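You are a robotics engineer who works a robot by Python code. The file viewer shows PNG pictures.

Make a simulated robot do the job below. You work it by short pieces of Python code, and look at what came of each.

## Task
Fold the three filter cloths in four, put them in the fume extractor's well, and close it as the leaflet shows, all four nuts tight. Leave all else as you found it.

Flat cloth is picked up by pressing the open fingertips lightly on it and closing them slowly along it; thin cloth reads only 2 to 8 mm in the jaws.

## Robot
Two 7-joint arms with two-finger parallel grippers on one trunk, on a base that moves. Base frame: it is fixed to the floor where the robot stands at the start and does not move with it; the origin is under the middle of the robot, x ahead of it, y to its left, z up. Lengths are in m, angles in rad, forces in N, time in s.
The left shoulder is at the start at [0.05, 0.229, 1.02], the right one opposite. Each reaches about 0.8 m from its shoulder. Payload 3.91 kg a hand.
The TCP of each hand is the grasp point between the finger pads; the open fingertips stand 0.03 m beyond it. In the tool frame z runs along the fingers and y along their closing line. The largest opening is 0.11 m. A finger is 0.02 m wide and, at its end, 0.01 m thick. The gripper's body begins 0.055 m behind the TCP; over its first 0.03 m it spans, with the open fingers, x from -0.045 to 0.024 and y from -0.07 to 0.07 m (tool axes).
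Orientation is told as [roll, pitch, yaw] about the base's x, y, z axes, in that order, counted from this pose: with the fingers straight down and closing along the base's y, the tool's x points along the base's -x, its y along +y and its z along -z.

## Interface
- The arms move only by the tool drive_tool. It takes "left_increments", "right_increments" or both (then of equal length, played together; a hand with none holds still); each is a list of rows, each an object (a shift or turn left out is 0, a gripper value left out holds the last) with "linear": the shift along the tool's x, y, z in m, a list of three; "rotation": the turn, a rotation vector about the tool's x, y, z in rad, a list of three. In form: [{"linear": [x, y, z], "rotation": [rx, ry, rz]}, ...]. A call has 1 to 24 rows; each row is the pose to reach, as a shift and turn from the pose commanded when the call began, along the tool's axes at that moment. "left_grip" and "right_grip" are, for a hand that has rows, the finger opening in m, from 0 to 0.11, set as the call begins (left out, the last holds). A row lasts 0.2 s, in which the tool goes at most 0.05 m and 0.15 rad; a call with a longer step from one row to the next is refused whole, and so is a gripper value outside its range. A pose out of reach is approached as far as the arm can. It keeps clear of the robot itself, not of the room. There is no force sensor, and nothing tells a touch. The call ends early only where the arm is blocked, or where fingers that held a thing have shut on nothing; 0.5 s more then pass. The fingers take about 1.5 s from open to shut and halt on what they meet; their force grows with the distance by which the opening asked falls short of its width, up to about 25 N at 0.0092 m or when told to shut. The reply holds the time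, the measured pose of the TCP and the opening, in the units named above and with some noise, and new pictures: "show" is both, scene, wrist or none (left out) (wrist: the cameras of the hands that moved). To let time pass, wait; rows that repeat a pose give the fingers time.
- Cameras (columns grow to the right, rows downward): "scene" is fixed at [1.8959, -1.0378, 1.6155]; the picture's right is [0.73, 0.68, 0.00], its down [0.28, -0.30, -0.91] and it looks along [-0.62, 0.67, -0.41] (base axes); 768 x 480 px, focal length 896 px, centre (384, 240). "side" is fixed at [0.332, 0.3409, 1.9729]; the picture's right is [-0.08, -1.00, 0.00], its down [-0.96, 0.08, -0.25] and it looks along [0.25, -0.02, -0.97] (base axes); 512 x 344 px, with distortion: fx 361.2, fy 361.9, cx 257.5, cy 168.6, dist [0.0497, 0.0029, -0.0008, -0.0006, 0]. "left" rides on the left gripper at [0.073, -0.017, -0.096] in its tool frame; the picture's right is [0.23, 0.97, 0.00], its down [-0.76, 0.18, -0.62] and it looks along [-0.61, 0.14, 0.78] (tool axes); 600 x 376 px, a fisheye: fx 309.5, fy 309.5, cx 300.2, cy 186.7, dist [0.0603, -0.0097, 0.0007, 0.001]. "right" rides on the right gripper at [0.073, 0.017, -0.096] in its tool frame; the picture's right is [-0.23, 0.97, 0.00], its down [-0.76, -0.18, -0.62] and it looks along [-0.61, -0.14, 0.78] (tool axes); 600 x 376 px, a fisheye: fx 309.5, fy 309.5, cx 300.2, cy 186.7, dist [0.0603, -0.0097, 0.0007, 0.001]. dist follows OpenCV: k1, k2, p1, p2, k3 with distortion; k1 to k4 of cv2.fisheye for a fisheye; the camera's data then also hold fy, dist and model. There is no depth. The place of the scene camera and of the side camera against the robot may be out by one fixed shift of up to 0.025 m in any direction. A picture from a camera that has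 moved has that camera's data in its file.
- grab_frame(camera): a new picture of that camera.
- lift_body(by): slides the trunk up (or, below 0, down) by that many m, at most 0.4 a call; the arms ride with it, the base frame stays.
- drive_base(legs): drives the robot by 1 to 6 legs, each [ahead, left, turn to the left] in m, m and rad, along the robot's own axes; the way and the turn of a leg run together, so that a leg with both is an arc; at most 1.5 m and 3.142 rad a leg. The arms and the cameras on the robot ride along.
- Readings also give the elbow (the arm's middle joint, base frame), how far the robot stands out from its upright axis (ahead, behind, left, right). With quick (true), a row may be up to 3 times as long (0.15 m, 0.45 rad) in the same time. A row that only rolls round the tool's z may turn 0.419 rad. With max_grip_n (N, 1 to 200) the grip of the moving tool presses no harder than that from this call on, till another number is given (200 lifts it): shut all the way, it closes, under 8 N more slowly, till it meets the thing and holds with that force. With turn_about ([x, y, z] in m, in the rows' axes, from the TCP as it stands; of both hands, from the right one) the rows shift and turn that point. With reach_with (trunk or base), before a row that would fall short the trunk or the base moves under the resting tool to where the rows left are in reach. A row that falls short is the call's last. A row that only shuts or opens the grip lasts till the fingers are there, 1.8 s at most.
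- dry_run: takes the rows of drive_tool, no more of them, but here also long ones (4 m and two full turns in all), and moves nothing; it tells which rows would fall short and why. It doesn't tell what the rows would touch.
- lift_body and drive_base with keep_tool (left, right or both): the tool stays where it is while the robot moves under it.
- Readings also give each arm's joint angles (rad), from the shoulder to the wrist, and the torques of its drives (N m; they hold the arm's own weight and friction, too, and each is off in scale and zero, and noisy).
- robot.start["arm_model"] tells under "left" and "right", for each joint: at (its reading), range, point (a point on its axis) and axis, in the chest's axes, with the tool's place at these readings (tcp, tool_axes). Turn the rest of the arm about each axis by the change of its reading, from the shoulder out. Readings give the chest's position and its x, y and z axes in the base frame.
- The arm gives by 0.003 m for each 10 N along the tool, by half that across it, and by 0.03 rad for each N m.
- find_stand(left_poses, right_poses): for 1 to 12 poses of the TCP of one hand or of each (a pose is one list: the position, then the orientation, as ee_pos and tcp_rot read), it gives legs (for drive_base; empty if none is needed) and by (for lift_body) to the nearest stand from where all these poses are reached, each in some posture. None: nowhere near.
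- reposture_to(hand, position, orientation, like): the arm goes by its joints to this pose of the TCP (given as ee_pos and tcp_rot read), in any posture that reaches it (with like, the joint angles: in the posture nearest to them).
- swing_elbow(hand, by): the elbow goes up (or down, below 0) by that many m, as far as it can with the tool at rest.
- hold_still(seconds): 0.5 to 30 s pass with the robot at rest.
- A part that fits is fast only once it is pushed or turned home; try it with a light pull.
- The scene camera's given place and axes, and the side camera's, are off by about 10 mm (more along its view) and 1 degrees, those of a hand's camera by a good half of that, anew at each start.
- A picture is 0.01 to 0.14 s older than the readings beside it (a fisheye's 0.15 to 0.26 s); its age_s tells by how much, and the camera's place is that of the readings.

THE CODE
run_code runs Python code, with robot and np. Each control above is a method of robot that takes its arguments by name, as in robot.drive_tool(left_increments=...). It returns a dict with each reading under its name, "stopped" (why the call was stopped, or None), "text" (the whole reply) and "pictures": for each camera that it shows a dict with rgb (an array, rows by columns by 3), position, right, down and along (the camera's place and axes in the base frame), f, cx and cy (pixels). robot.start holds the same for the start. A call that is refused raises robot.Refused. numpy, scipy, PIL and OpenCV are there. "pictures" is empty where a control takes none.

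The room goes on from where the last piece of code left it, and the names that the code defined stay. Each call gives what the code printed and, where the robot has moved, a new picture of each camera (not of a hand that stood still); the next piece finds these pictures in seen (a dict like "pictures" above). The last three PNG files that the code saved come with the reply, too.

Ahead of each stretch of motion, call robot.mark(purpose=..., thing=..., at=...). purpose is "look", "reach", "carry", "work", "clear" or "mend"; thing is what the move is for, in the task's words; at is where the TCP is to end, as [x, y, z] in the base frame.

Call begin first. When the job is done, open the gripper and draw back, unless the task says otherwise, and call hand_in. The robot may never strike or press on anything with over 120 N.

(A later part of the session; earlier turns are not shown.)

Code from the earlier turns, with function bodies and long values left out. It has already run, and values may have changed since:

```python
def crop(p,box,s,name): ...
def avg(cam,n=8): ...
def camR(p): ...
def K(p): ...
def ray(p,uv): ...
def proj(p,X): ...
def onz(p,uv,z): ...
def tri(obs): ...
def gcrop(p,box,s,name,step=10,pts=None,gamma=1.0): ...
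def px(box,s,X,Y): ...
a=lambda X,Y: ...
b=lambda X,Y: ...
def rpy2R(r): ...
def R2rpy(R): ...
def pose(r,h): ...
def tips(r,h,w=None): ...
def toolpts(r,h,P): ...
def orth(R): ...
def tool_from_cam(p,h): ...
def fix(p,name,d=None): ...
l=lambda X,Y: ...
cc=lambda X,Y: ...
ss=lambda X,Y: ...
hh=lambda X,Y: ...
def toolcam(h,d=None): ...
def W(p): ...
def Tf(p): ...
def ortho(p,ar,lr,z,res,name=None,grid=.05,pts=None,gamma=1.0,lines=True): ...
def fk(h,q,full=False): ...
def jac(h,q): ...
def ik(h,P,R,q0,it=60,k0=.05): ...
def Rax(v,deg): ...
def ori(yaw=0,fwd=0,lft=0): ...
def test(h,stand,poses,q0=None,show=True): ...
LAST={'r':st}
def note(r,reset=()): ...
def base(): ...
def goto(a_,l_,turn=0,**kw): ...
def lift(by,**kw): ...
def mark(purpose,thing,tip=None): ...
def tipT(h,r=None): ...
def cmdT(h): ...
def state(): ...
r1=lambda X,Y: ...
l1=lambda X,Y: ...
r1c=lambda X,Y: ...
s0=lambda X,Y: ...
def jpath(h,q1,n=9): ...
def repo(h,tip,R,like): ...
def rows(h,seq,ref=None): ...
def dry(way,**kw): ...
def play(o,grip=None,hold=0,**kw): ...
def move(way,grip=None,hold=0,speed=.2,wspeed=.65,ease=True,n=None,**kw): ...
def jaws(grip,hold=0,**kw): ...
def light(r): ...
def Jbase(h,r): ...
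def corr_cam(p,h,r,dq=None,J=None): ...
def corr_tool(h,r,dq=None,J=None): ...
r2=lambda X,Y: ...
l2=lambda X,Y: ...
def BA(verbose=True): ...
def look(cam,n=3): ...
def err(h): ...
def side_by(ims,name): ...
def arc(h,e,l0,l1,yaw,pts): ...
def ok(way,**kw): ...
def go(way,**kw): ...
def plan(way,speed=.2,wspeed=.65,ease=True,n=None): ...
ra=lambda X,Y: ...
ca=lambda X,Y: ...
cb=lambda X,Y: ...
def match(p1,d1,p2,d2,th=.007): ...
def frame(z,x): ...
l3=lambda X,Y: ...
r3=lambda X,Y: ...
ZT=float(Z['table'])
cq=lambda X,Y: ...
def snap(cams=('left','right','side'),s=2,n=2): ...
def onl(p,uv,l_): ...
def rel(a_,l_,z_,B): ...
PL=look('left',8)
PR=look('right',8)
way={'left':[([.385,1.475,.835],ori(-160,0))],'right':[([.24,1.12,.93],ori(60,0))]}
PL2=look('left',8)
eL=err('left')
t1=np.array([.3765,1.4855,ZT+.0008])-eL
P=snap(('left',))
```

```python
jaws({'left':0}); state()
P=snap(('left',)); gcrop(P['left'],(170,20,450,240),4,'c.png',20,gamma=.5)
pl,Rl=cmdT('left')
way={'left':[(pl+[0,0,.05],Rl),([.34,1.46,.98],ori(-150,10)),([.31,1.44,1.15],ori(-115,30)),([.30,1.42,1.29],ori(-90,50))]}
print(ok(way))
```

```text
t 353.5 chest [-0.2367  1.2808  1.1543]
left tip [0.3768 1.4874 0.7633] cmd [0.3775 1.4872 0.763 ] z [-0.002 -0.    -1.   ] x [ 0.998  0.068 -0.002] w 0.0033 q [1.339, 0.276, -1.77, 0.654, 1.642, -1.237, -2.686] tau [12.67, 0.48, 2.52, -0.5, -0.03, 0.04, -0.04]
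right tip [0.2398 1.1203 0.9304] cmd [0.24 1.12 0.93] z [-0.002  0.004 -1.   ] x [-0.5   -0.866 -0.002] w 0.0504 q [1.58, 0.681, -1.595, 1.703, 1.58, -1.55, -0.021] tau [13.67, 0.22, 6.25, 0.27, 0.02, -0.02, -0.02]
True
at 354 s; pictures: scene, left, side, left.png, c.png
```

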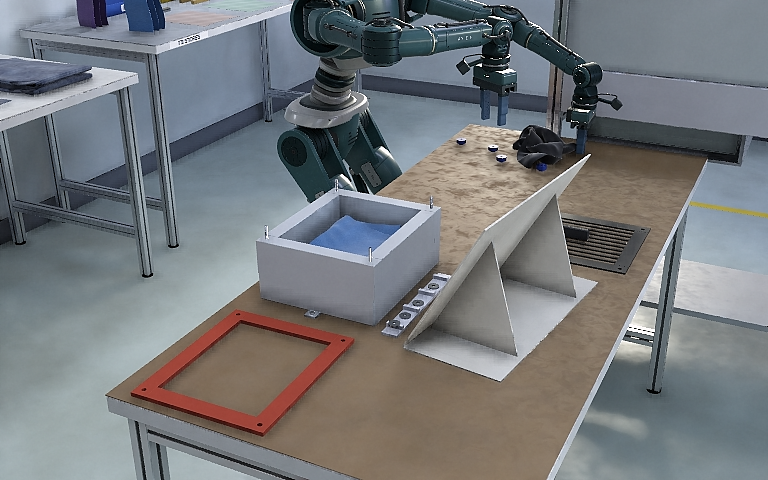

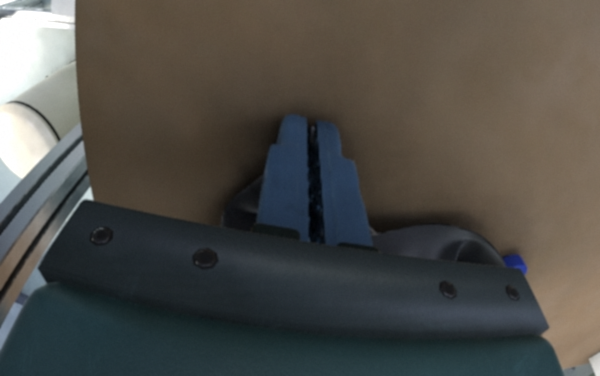

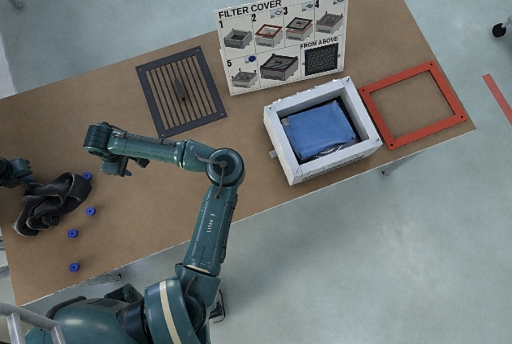

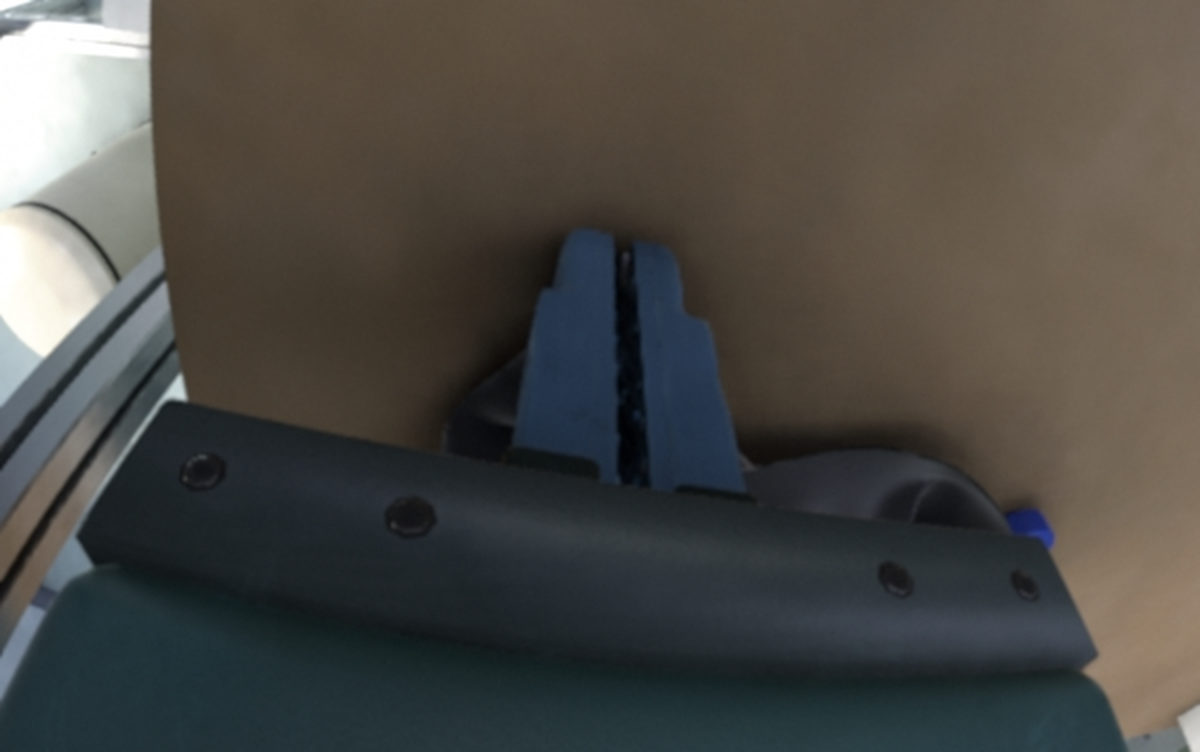

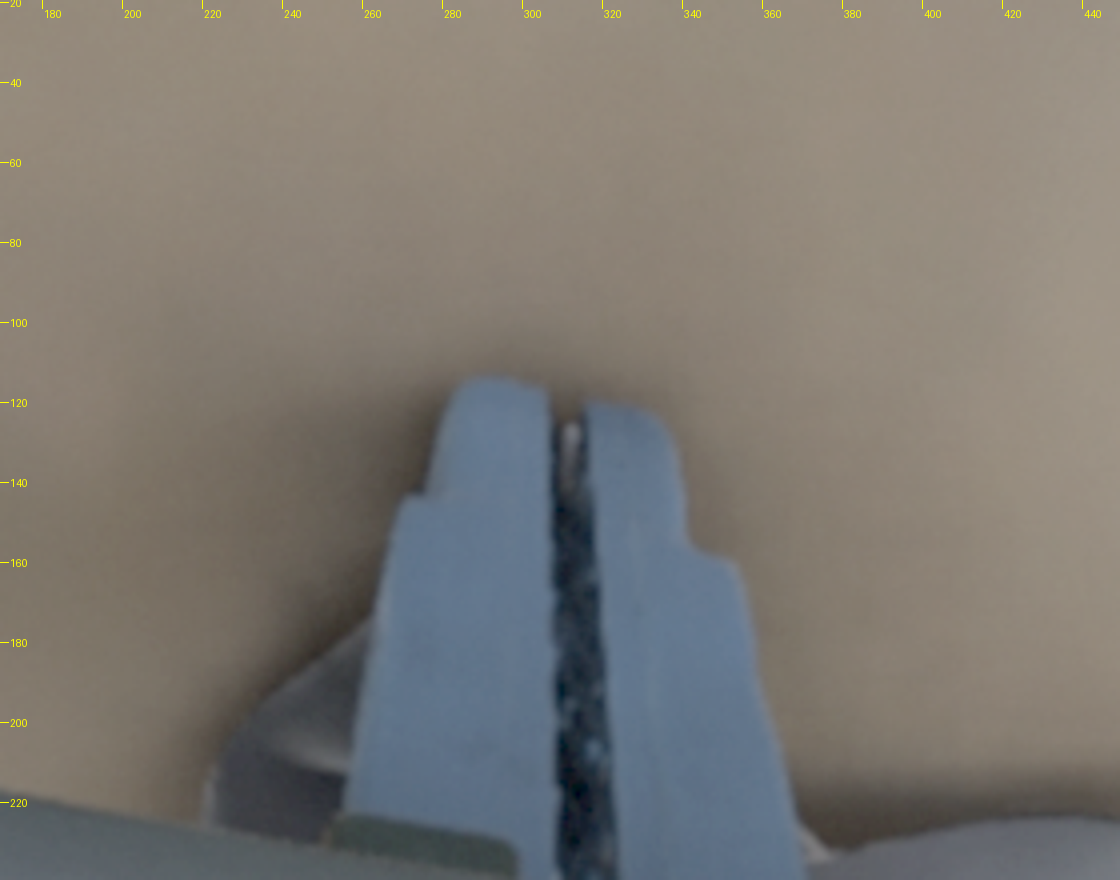

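```python
way={'left':[(pl+[0,0,.05],Rl),([.365,1.475,.98],ori(-150,10)),([.35,1.465,1.15],ori(-115,30)),([.34,1.455,1.29],ori(-90,50))]}
mark('work','black filter cloth',[.34,1.455,1.29])
go(way,speed=.18); state()
p2=look('scene',2); gcrop(p2,(480,0,660,190),5,'scene.png',20,gamma=.5)
P=snap(('left','right'))
```

```text
t 357.4 chest [-0.2365  1.2807  1.1535]
left tip [0.3396 1.4553 1.2903] cmd [0.34  1.455 1.29 ] z [ 0.766 -0.004 -0.643] x [ 0.002  1.    -0.003] w 0.003 q [2.241, 0.656, -1.585, 1.585, 1.412, -1.431, -0.632] tau [9.33, -2.21, 4.3, -1.83, -0.61, 0.68, -0.02]
right tip [0.2398 1.1203 0.9304] cmd [0.24 1.12 0.93] z [-0.003  0.004 -1.   ] x [-0.5   -0.866 -0.002] w 0.0504 q [1.581, 0.681, -1.595, 1.703, 1.581, -1.552, -0.021] tau [13.84, 0.32, 6.2, 0.24, -0.01, 0.03, -0.03]
at 359 s; pictures: scene, left, side, scene.png, left.png, right.png
```

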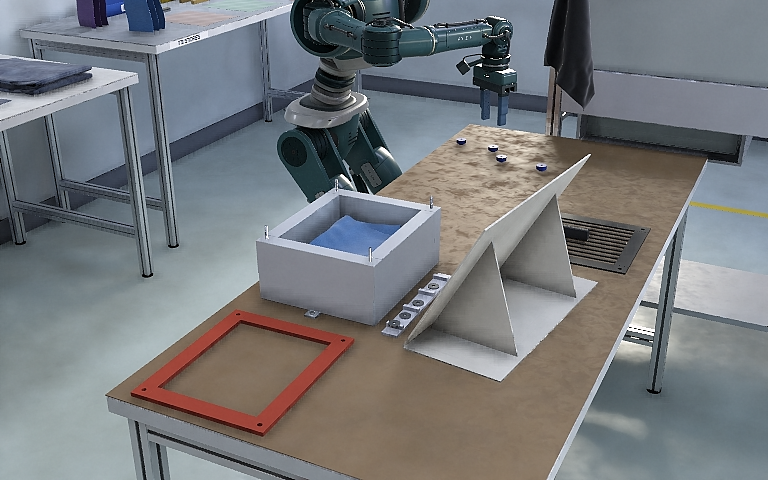

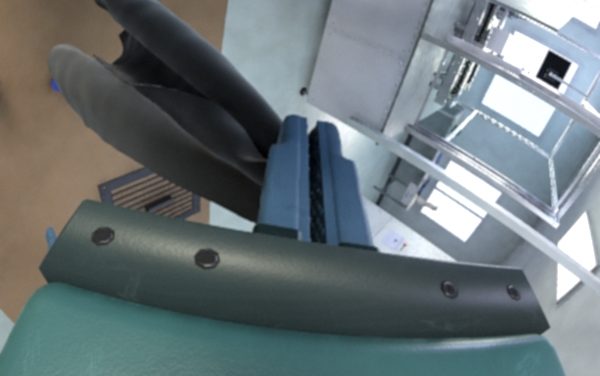

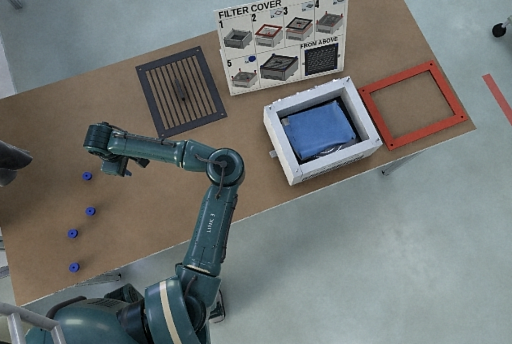

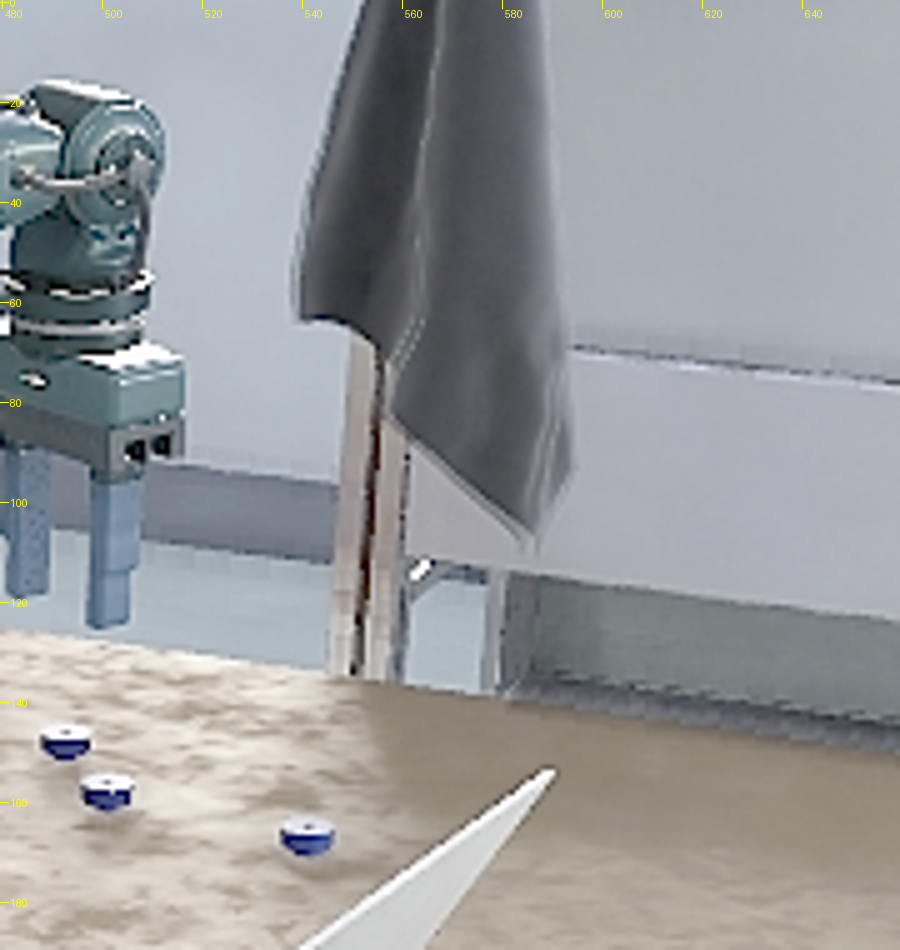

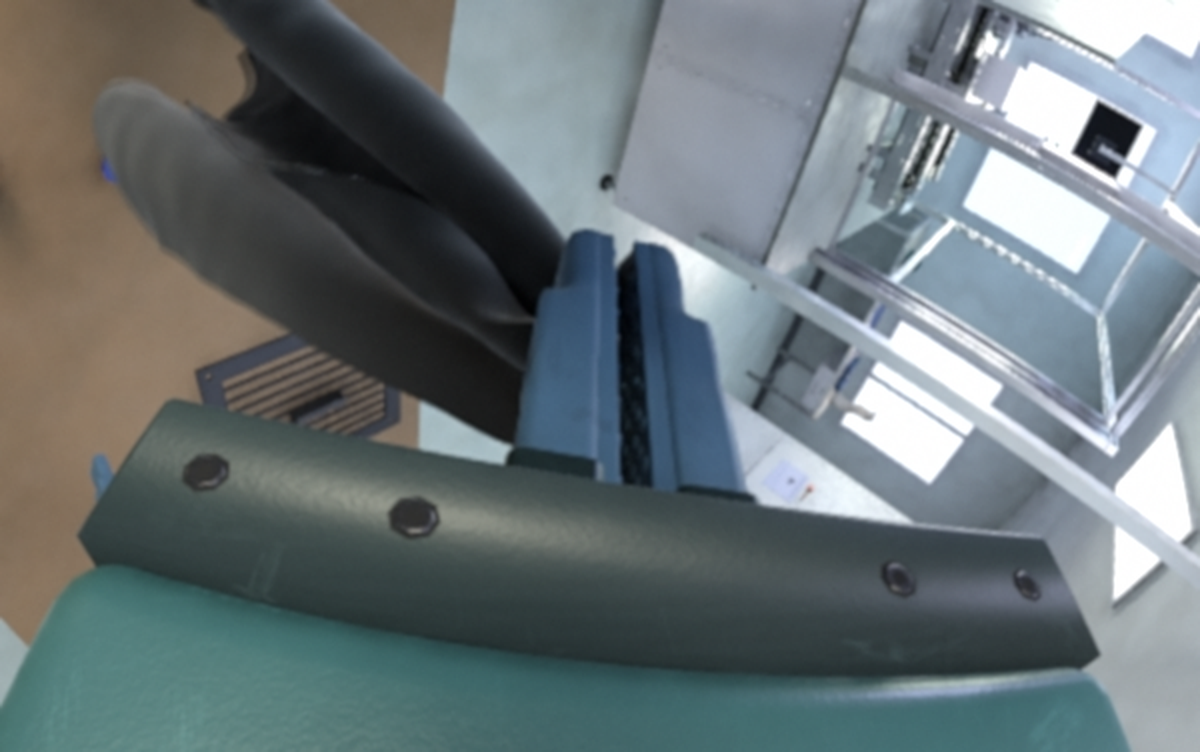

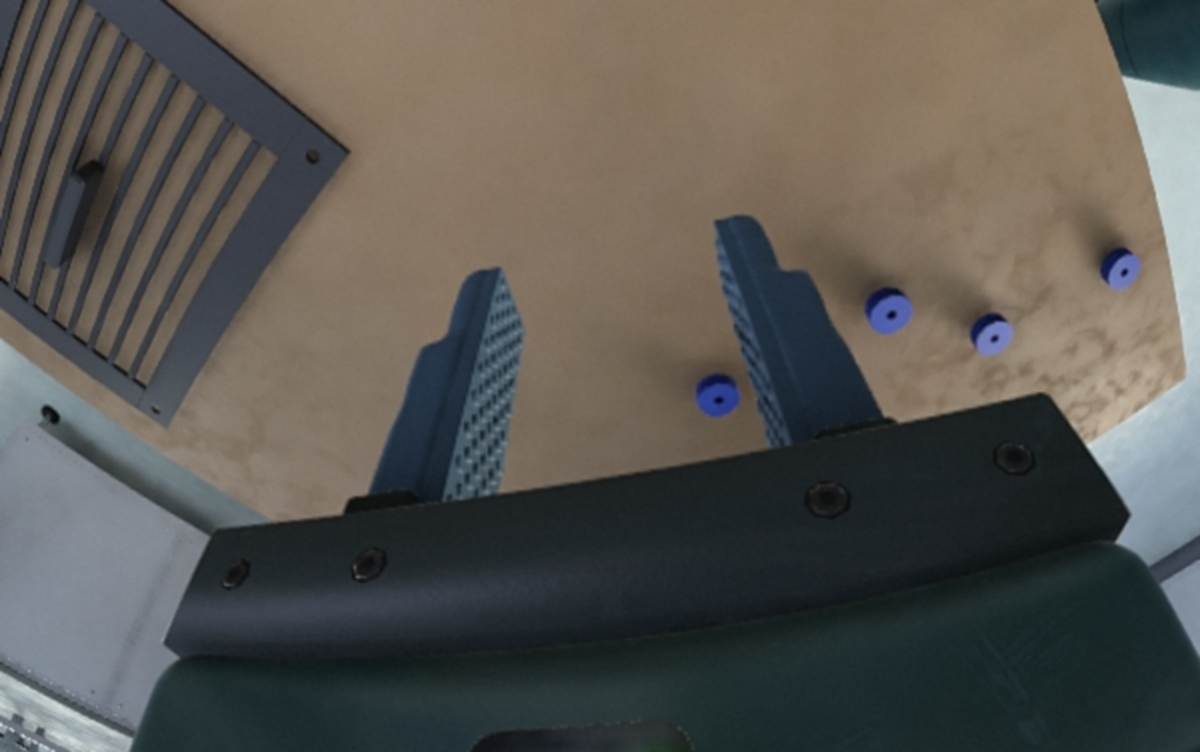

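```python
mark('carry','black filter cloth',[.27,1.17,1.27])
goto(-0.27,1.08)
way={'left':[([.27,1.17,1.25],ori(-90,48))],'right':[([.17,.93,.93],ori(100,15,50))]}
print(ok(way))
```

```text
base [-0.2699  1.0846  1.1535] head -0.0002
True
at 362 s; pictures: scene, right, left, side
```

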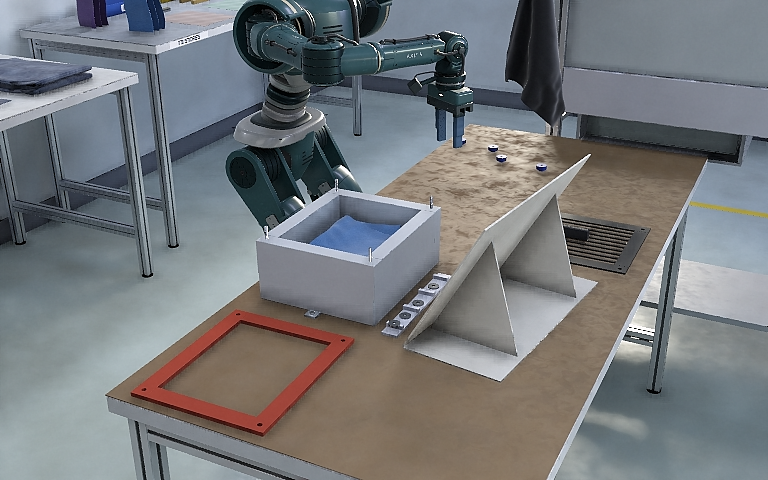

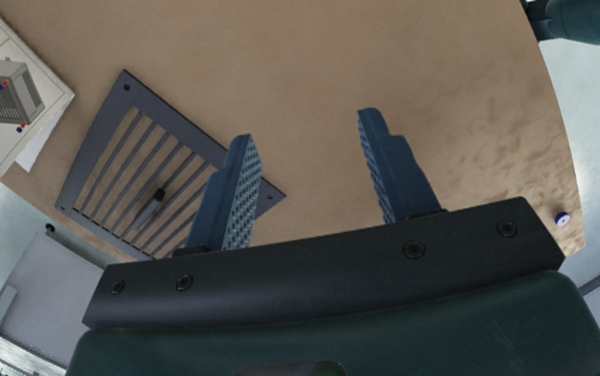

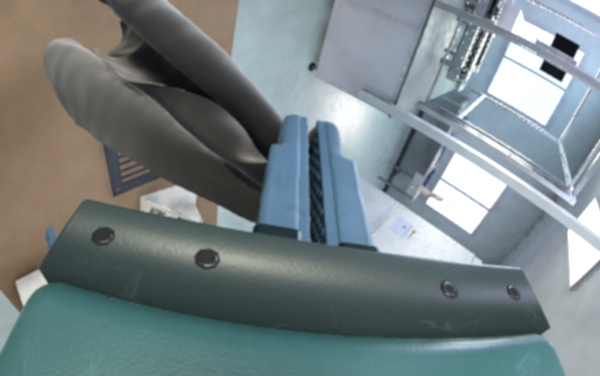

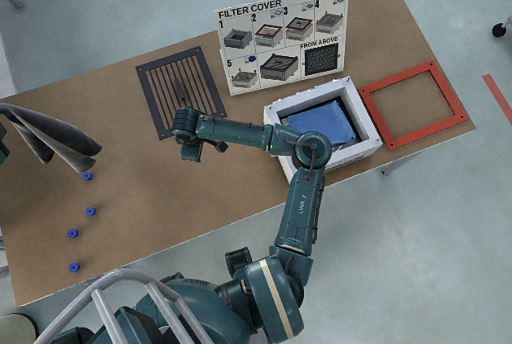

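```python
ps=look('side',3); gcrop(ps,(0,85,130,190),8,'side.png',10,gamma=.5)
p2=look('scene',3); gcrop(p2,(480,0,600,140),7,'scene.png',20,gamma=.45)
pl_=look('left',3); gcrop(pl_,(30,0,300,230),4,'left.png',20,gamma=.5)
```

```text
at 366 s; pictures: side.png, scene.png, left.png
```

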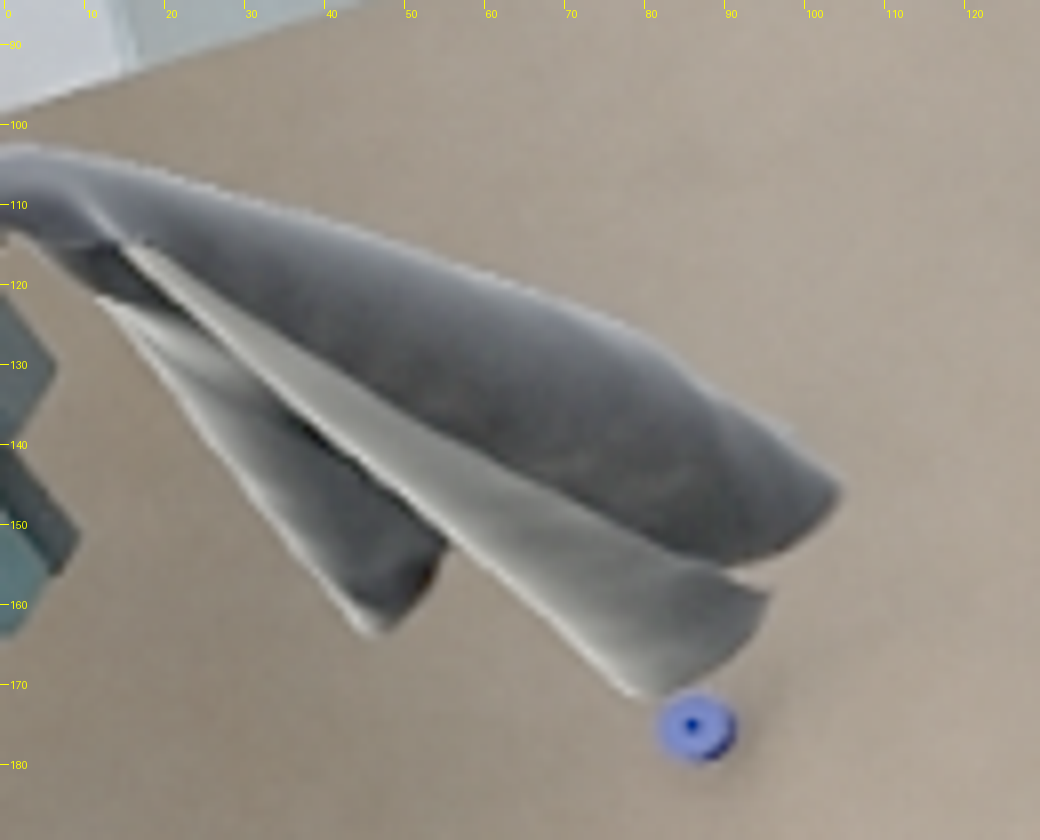

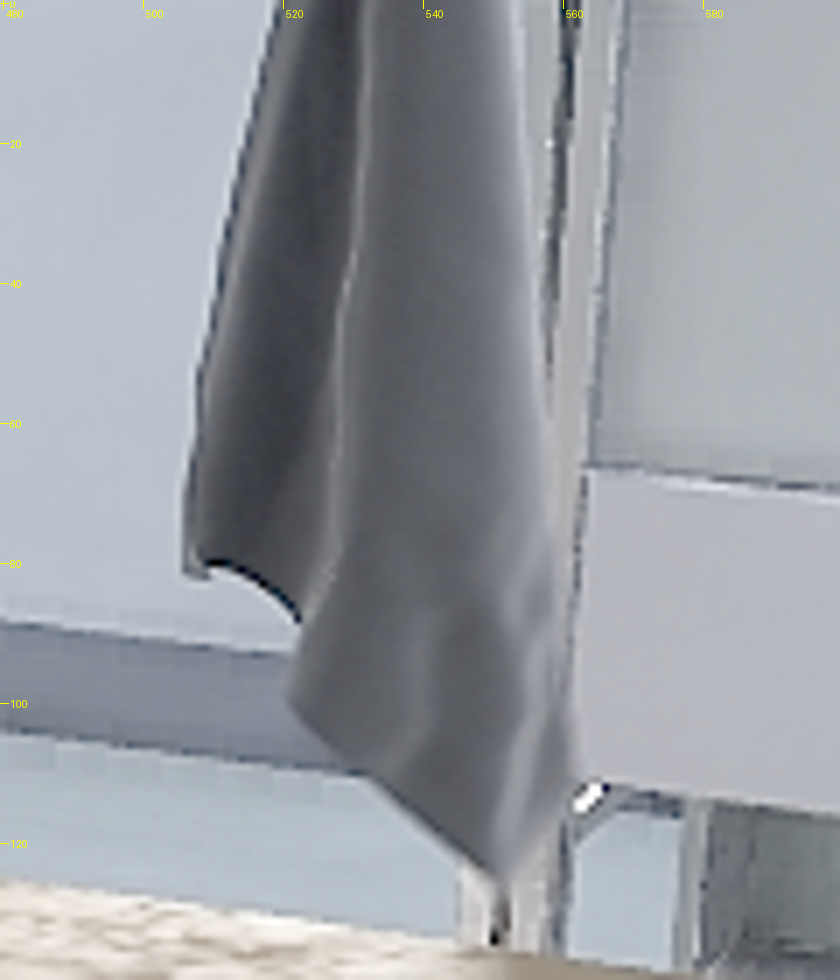

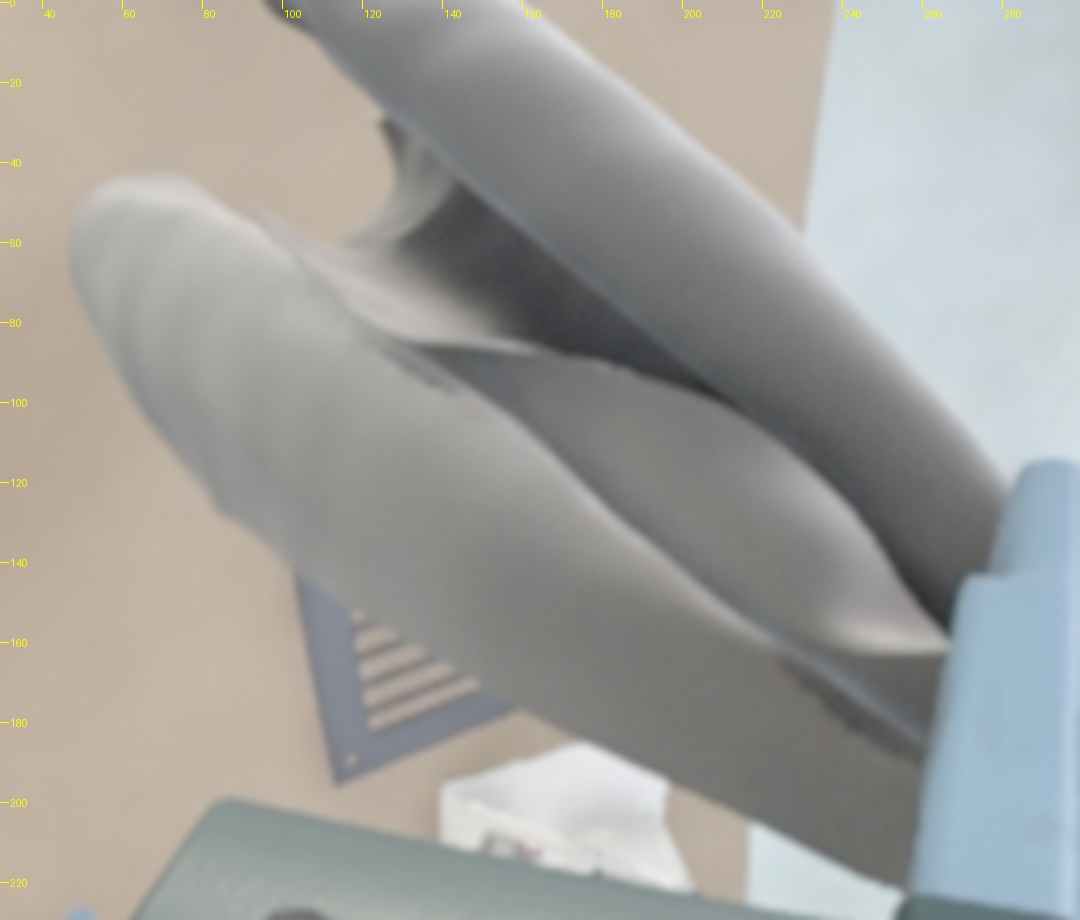

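```python
RR=frame([.30,.85,-.42],[0,0,-1])
way={'right':[([.22,1.07,.91],RR)]}
mark('reach','black filter cloth',[.22,1.07,.91])
go(way,grip={'right':.07},speed=.15); state(); print(Tf(LAST['r']['right_elbow']))
PR=look('right',4); gcrop(PR,(100,0,500,260),3,'right.png',20,gamma=.5)
ps=look('side',3); p2=look('scene',3); pl_=look('left',3)
```

```text
t 368.8 chest [-0.2699  1.0845  1.1532]
left tip [0.3068 1.2572 1.2901] cmd [0.3069 1.2574 1.29  ] z [ 0.766 -0.006 -0.643] x [ 0.005  1.    -0.004] w 0.003 q [2.241, 0.656, -1.585, 1.585, 1.412, -1.431, -0.634] tau [8.98, -2.28, 3.95, -2.02, -0.57, 0.58, 0.01]
right tip [0.2202 1.0694 0.9105] cmd [0.22 1.07 0.91] z [ 0.306  0.853 -0.424] x [-0.144 -0.399 -0.906] w 0.0702 q [1.005, 0.817, -1.335, 1.834, 1.707, -0.424, -0.611] tau [12.17, 1.86, 6.08, 3.09, 0.14, 0.71, 0.03]
[-0.0265  0.643   1.0359]
at 369 s; pictures: scene, right, side, right.png
```

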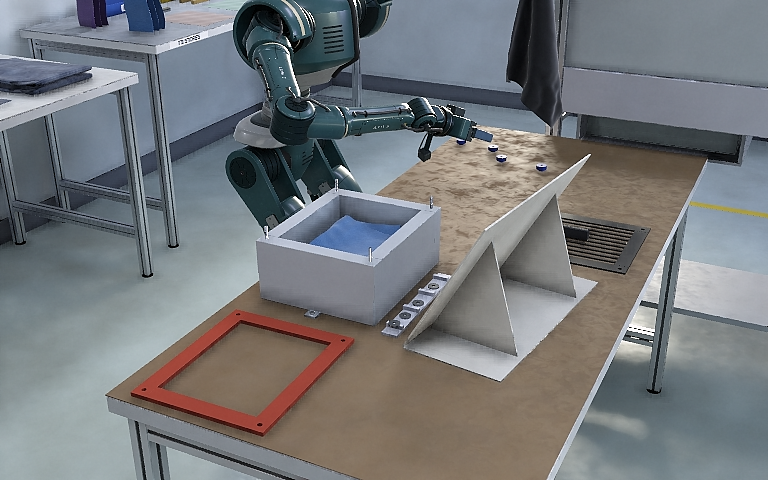

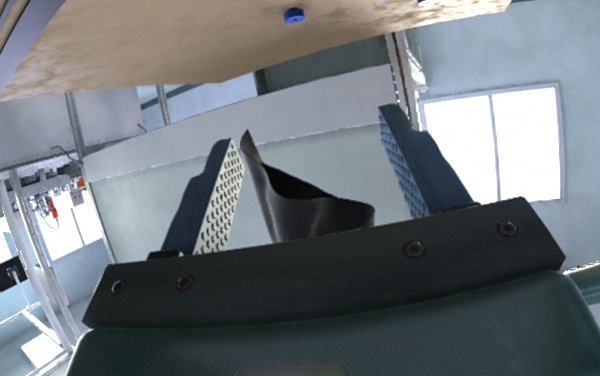

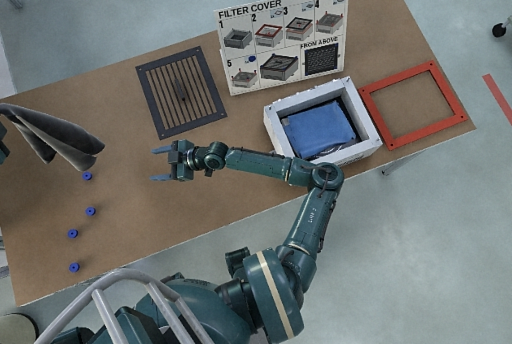

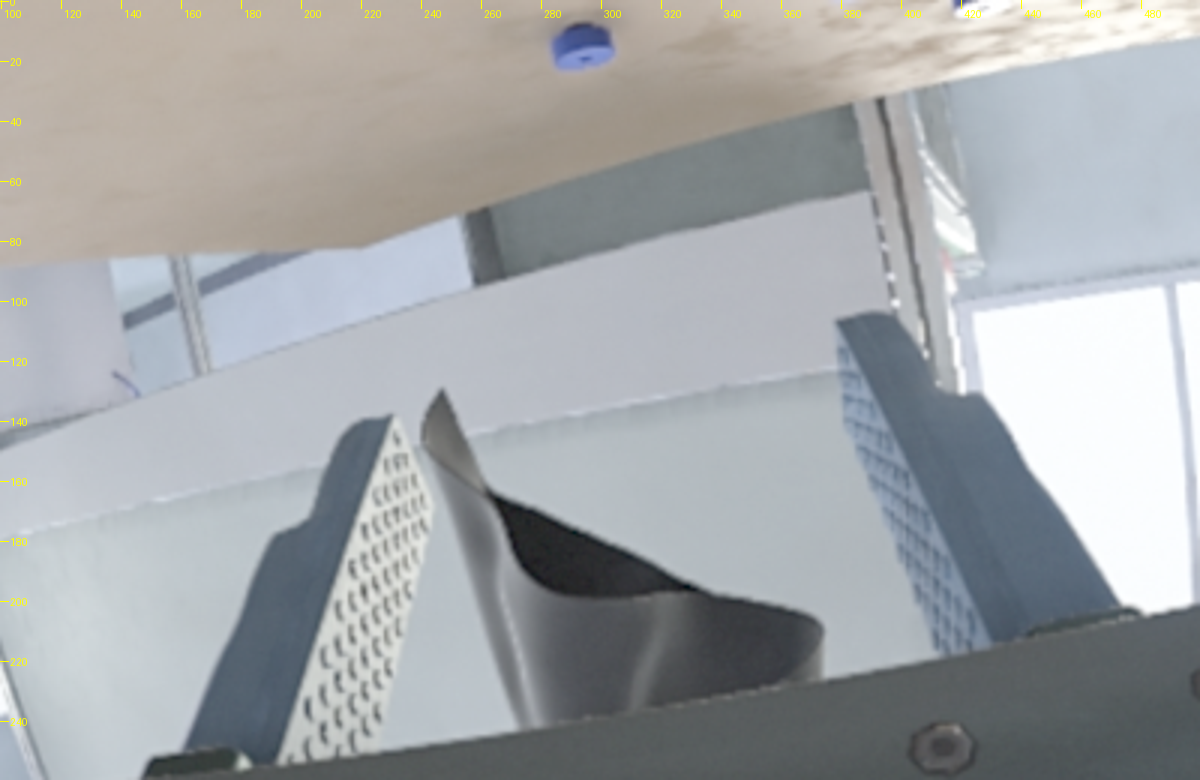

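```python
way={'left':[([.20,1.19,1.27],ori(-90,42)),([.085,1.14,1.205],ori(-90,35)),([.11,1.14,1.165],ori(-90,34)),([.25,1.14,1.045],ori(-90,28)),([.40,1.14,.92],ori(-90,25))],
     'right':[([.17,.98,.92],frame([.2,.6,-.77],[-.3,-1,-.5])),([.14,.91,.93],ori(80,5,15)),([.14,.905,.93],ori(80,5,15)),([.14,.90,.93],ori(80,5,15)),([.14,.90,.93],ori(80,5,15))]}
print(ok(way))
```

```text
True
at 369 s; pictures: scene, side
```

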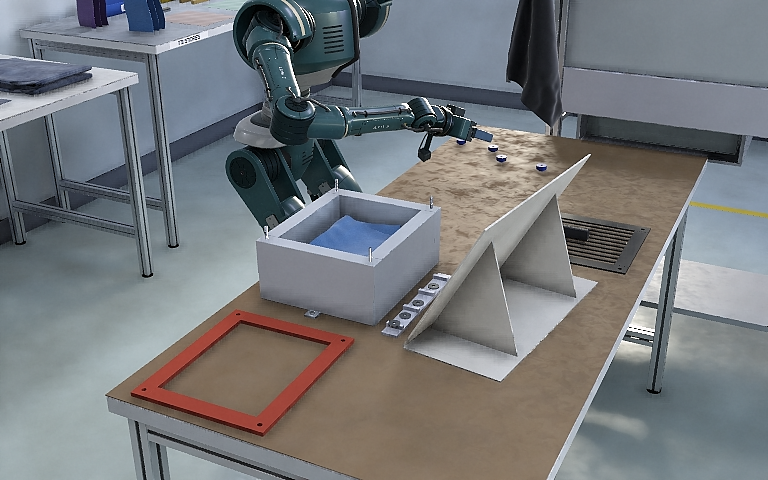

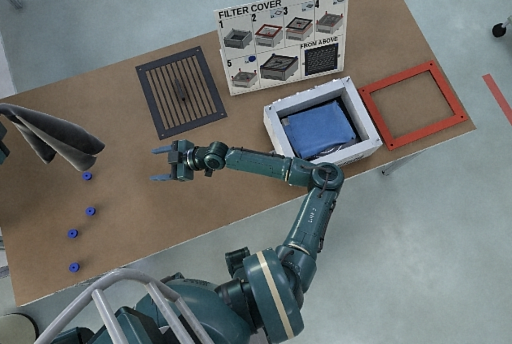

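```python
mark('work','black filter cloth',[.40,1.14,.92])
go(way,grip={'right':.045},speed=.16); state()
ps=look('side',5); ortho(ps,(-.02,.45),(.9,1.35),ZT+.005,.0005,'side.png',grid=.02,gamma=.5,lines=False)
PR=look('right',4); gcrop(PR,(100,0,600,260),2.4,'right.png',20,gamma=.5)
p2=look('scene',4); gcrop(p2,(400,70,600,230),5,'scene.png',20,gamma=.5)
```

```text
t 373.9 chest [-0.27    1.0846  1.1545]
left tip [0.3993 1.1401 0.9198] cmd [0.4  1.14 0.92] z [ 0.424 -0.003 -0.906] x [ 0.002  1.    -0.002] w 0.003 q [1.628, 0.159, -1.824, 0.998, 1.403, -1.112, -0.644] tau [13.08, -0.11, 3.57, -0.79, -0.33, 0.38, 0.0]
right tip [0.1401 0.9003 0.9301] cmd [0.14 0.9  0.93] z [ 0.083  0.26  -0.962] x [-0.171 -0.947 -0.271] w 0.0453 q [1.438, 1.051, -1.459, 2.084, 1.578, -1.332, -0.365] tau [10.04, 1.06, 5.93, 0.56, 0.11, 0.27, -0.05]
at 374 s; pictures: scene, right, left, side, side.png, right.png, scene.png
```

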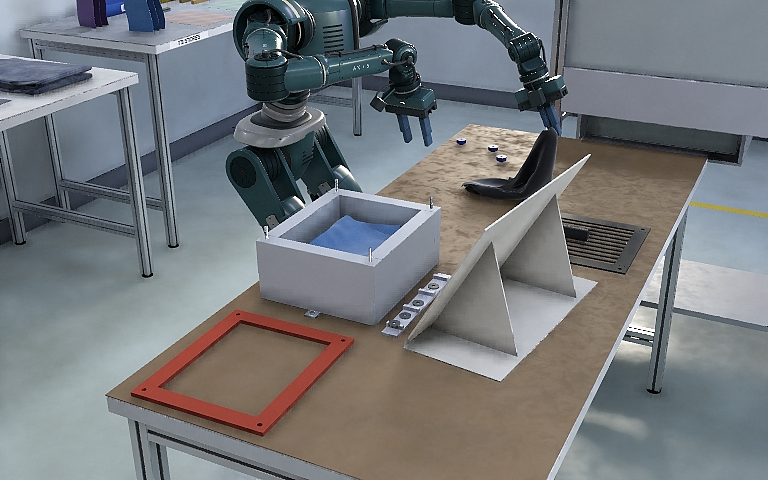

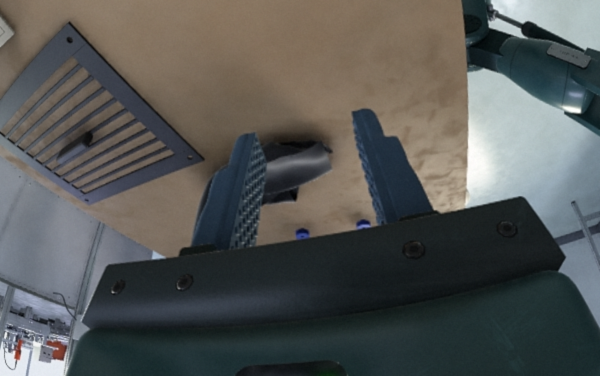

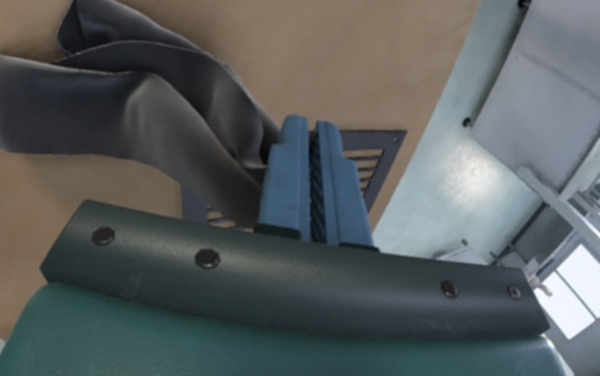

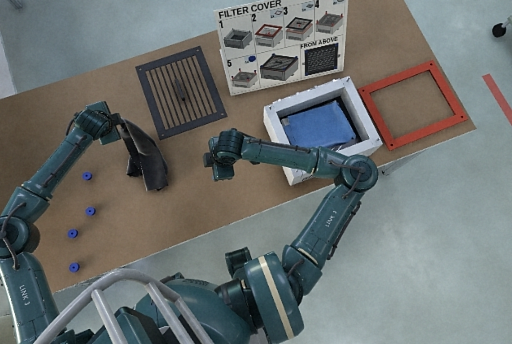

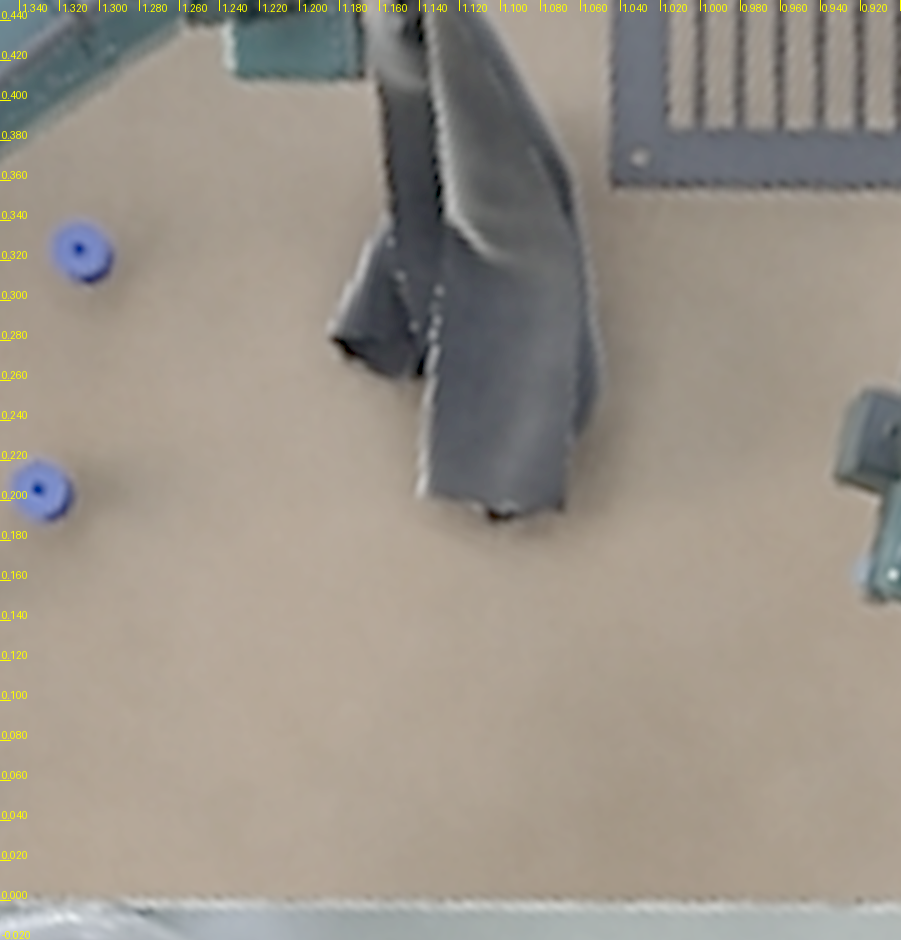

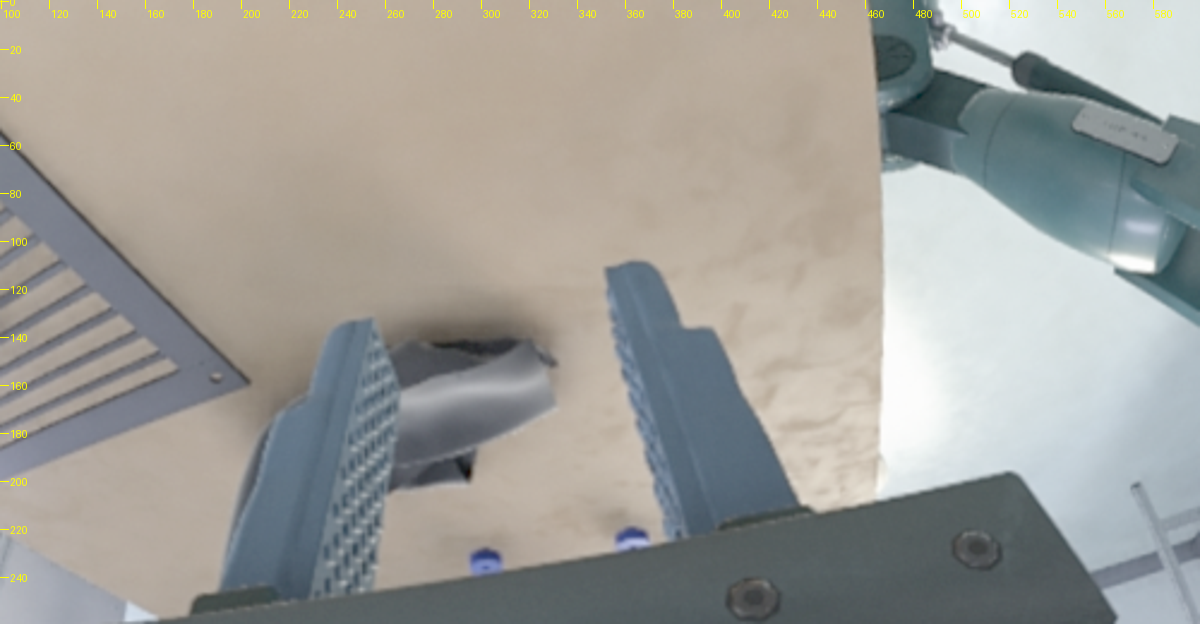

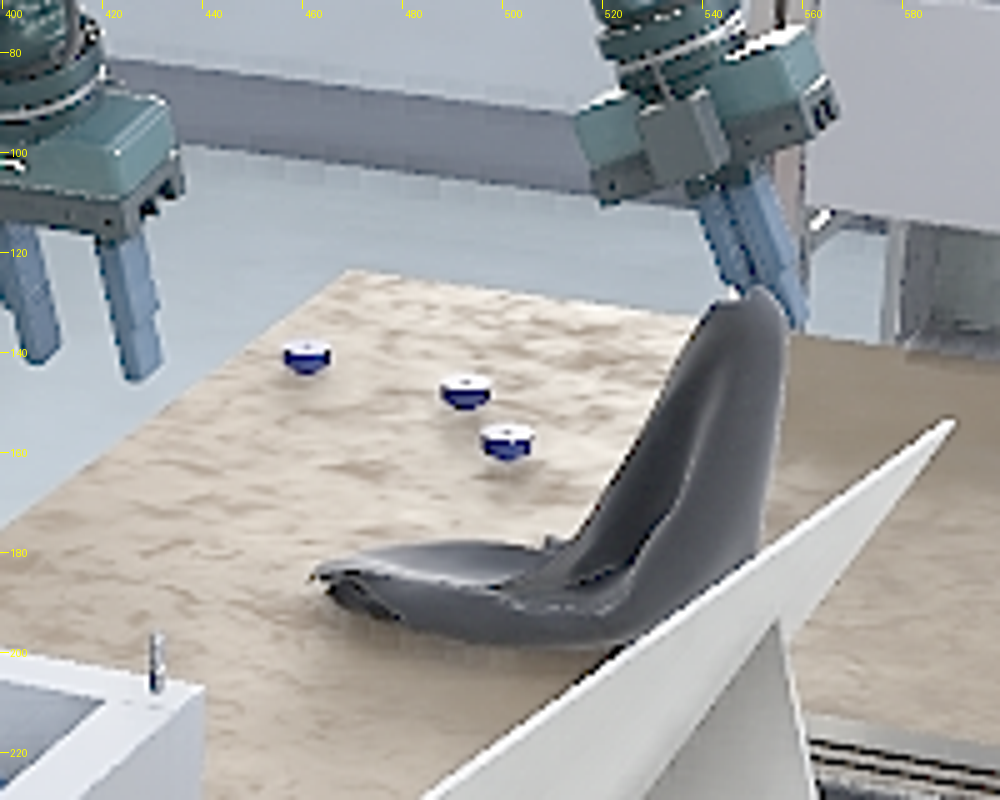

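```python
mark('reach','black filter cloth',[.16,1.10,.81])
go({'right':[([.14,1.02,.88],ori(35,15,5)),([.165,1.10,.815],ori(0,22))]},grip={'right':.07},speed=.18); state()
PR=look('right',8); gcrop(PR,(150,40,480,250),3.6,'right.png',20,gamma=.45)
pl_=look('left',6); gcrop(pl_,(0,0,300,230),4,'left.png',20,gamma=.45)
```

```text
t 376.9 chest [-0.2701  1.0846  1.1533]
left tip [0.3993 1.1397 0.9198] cmd [0.4  1.14 0.92] z [ 0.424 -0.003 -0.906] x [ 0.002  1.    -0.002] w 0.003 q [1.63, 0.157, -1.824, 0.998, 1.403, -1.114, -0.644] tau [12.74, 0.15, 3.84, -0.98, -0.23, 0.32, -0.02]
right tip [0.165  1.1004 0.8149] cmd [0.165 1.1   0.815] z [ 0.37  -0.001 -0.929] x [-0.929  0.004 -0.37 ] w 0.0702 q [1.196, 0.239, -1.614, 1.792, 0.808, -1.529, 1.59] tau [12.45, -0.55, 5.59, 2.77, -0.45, 0.03, -0.05]
at 377 s; pictures: scene, right, side, right.png, left.png
```

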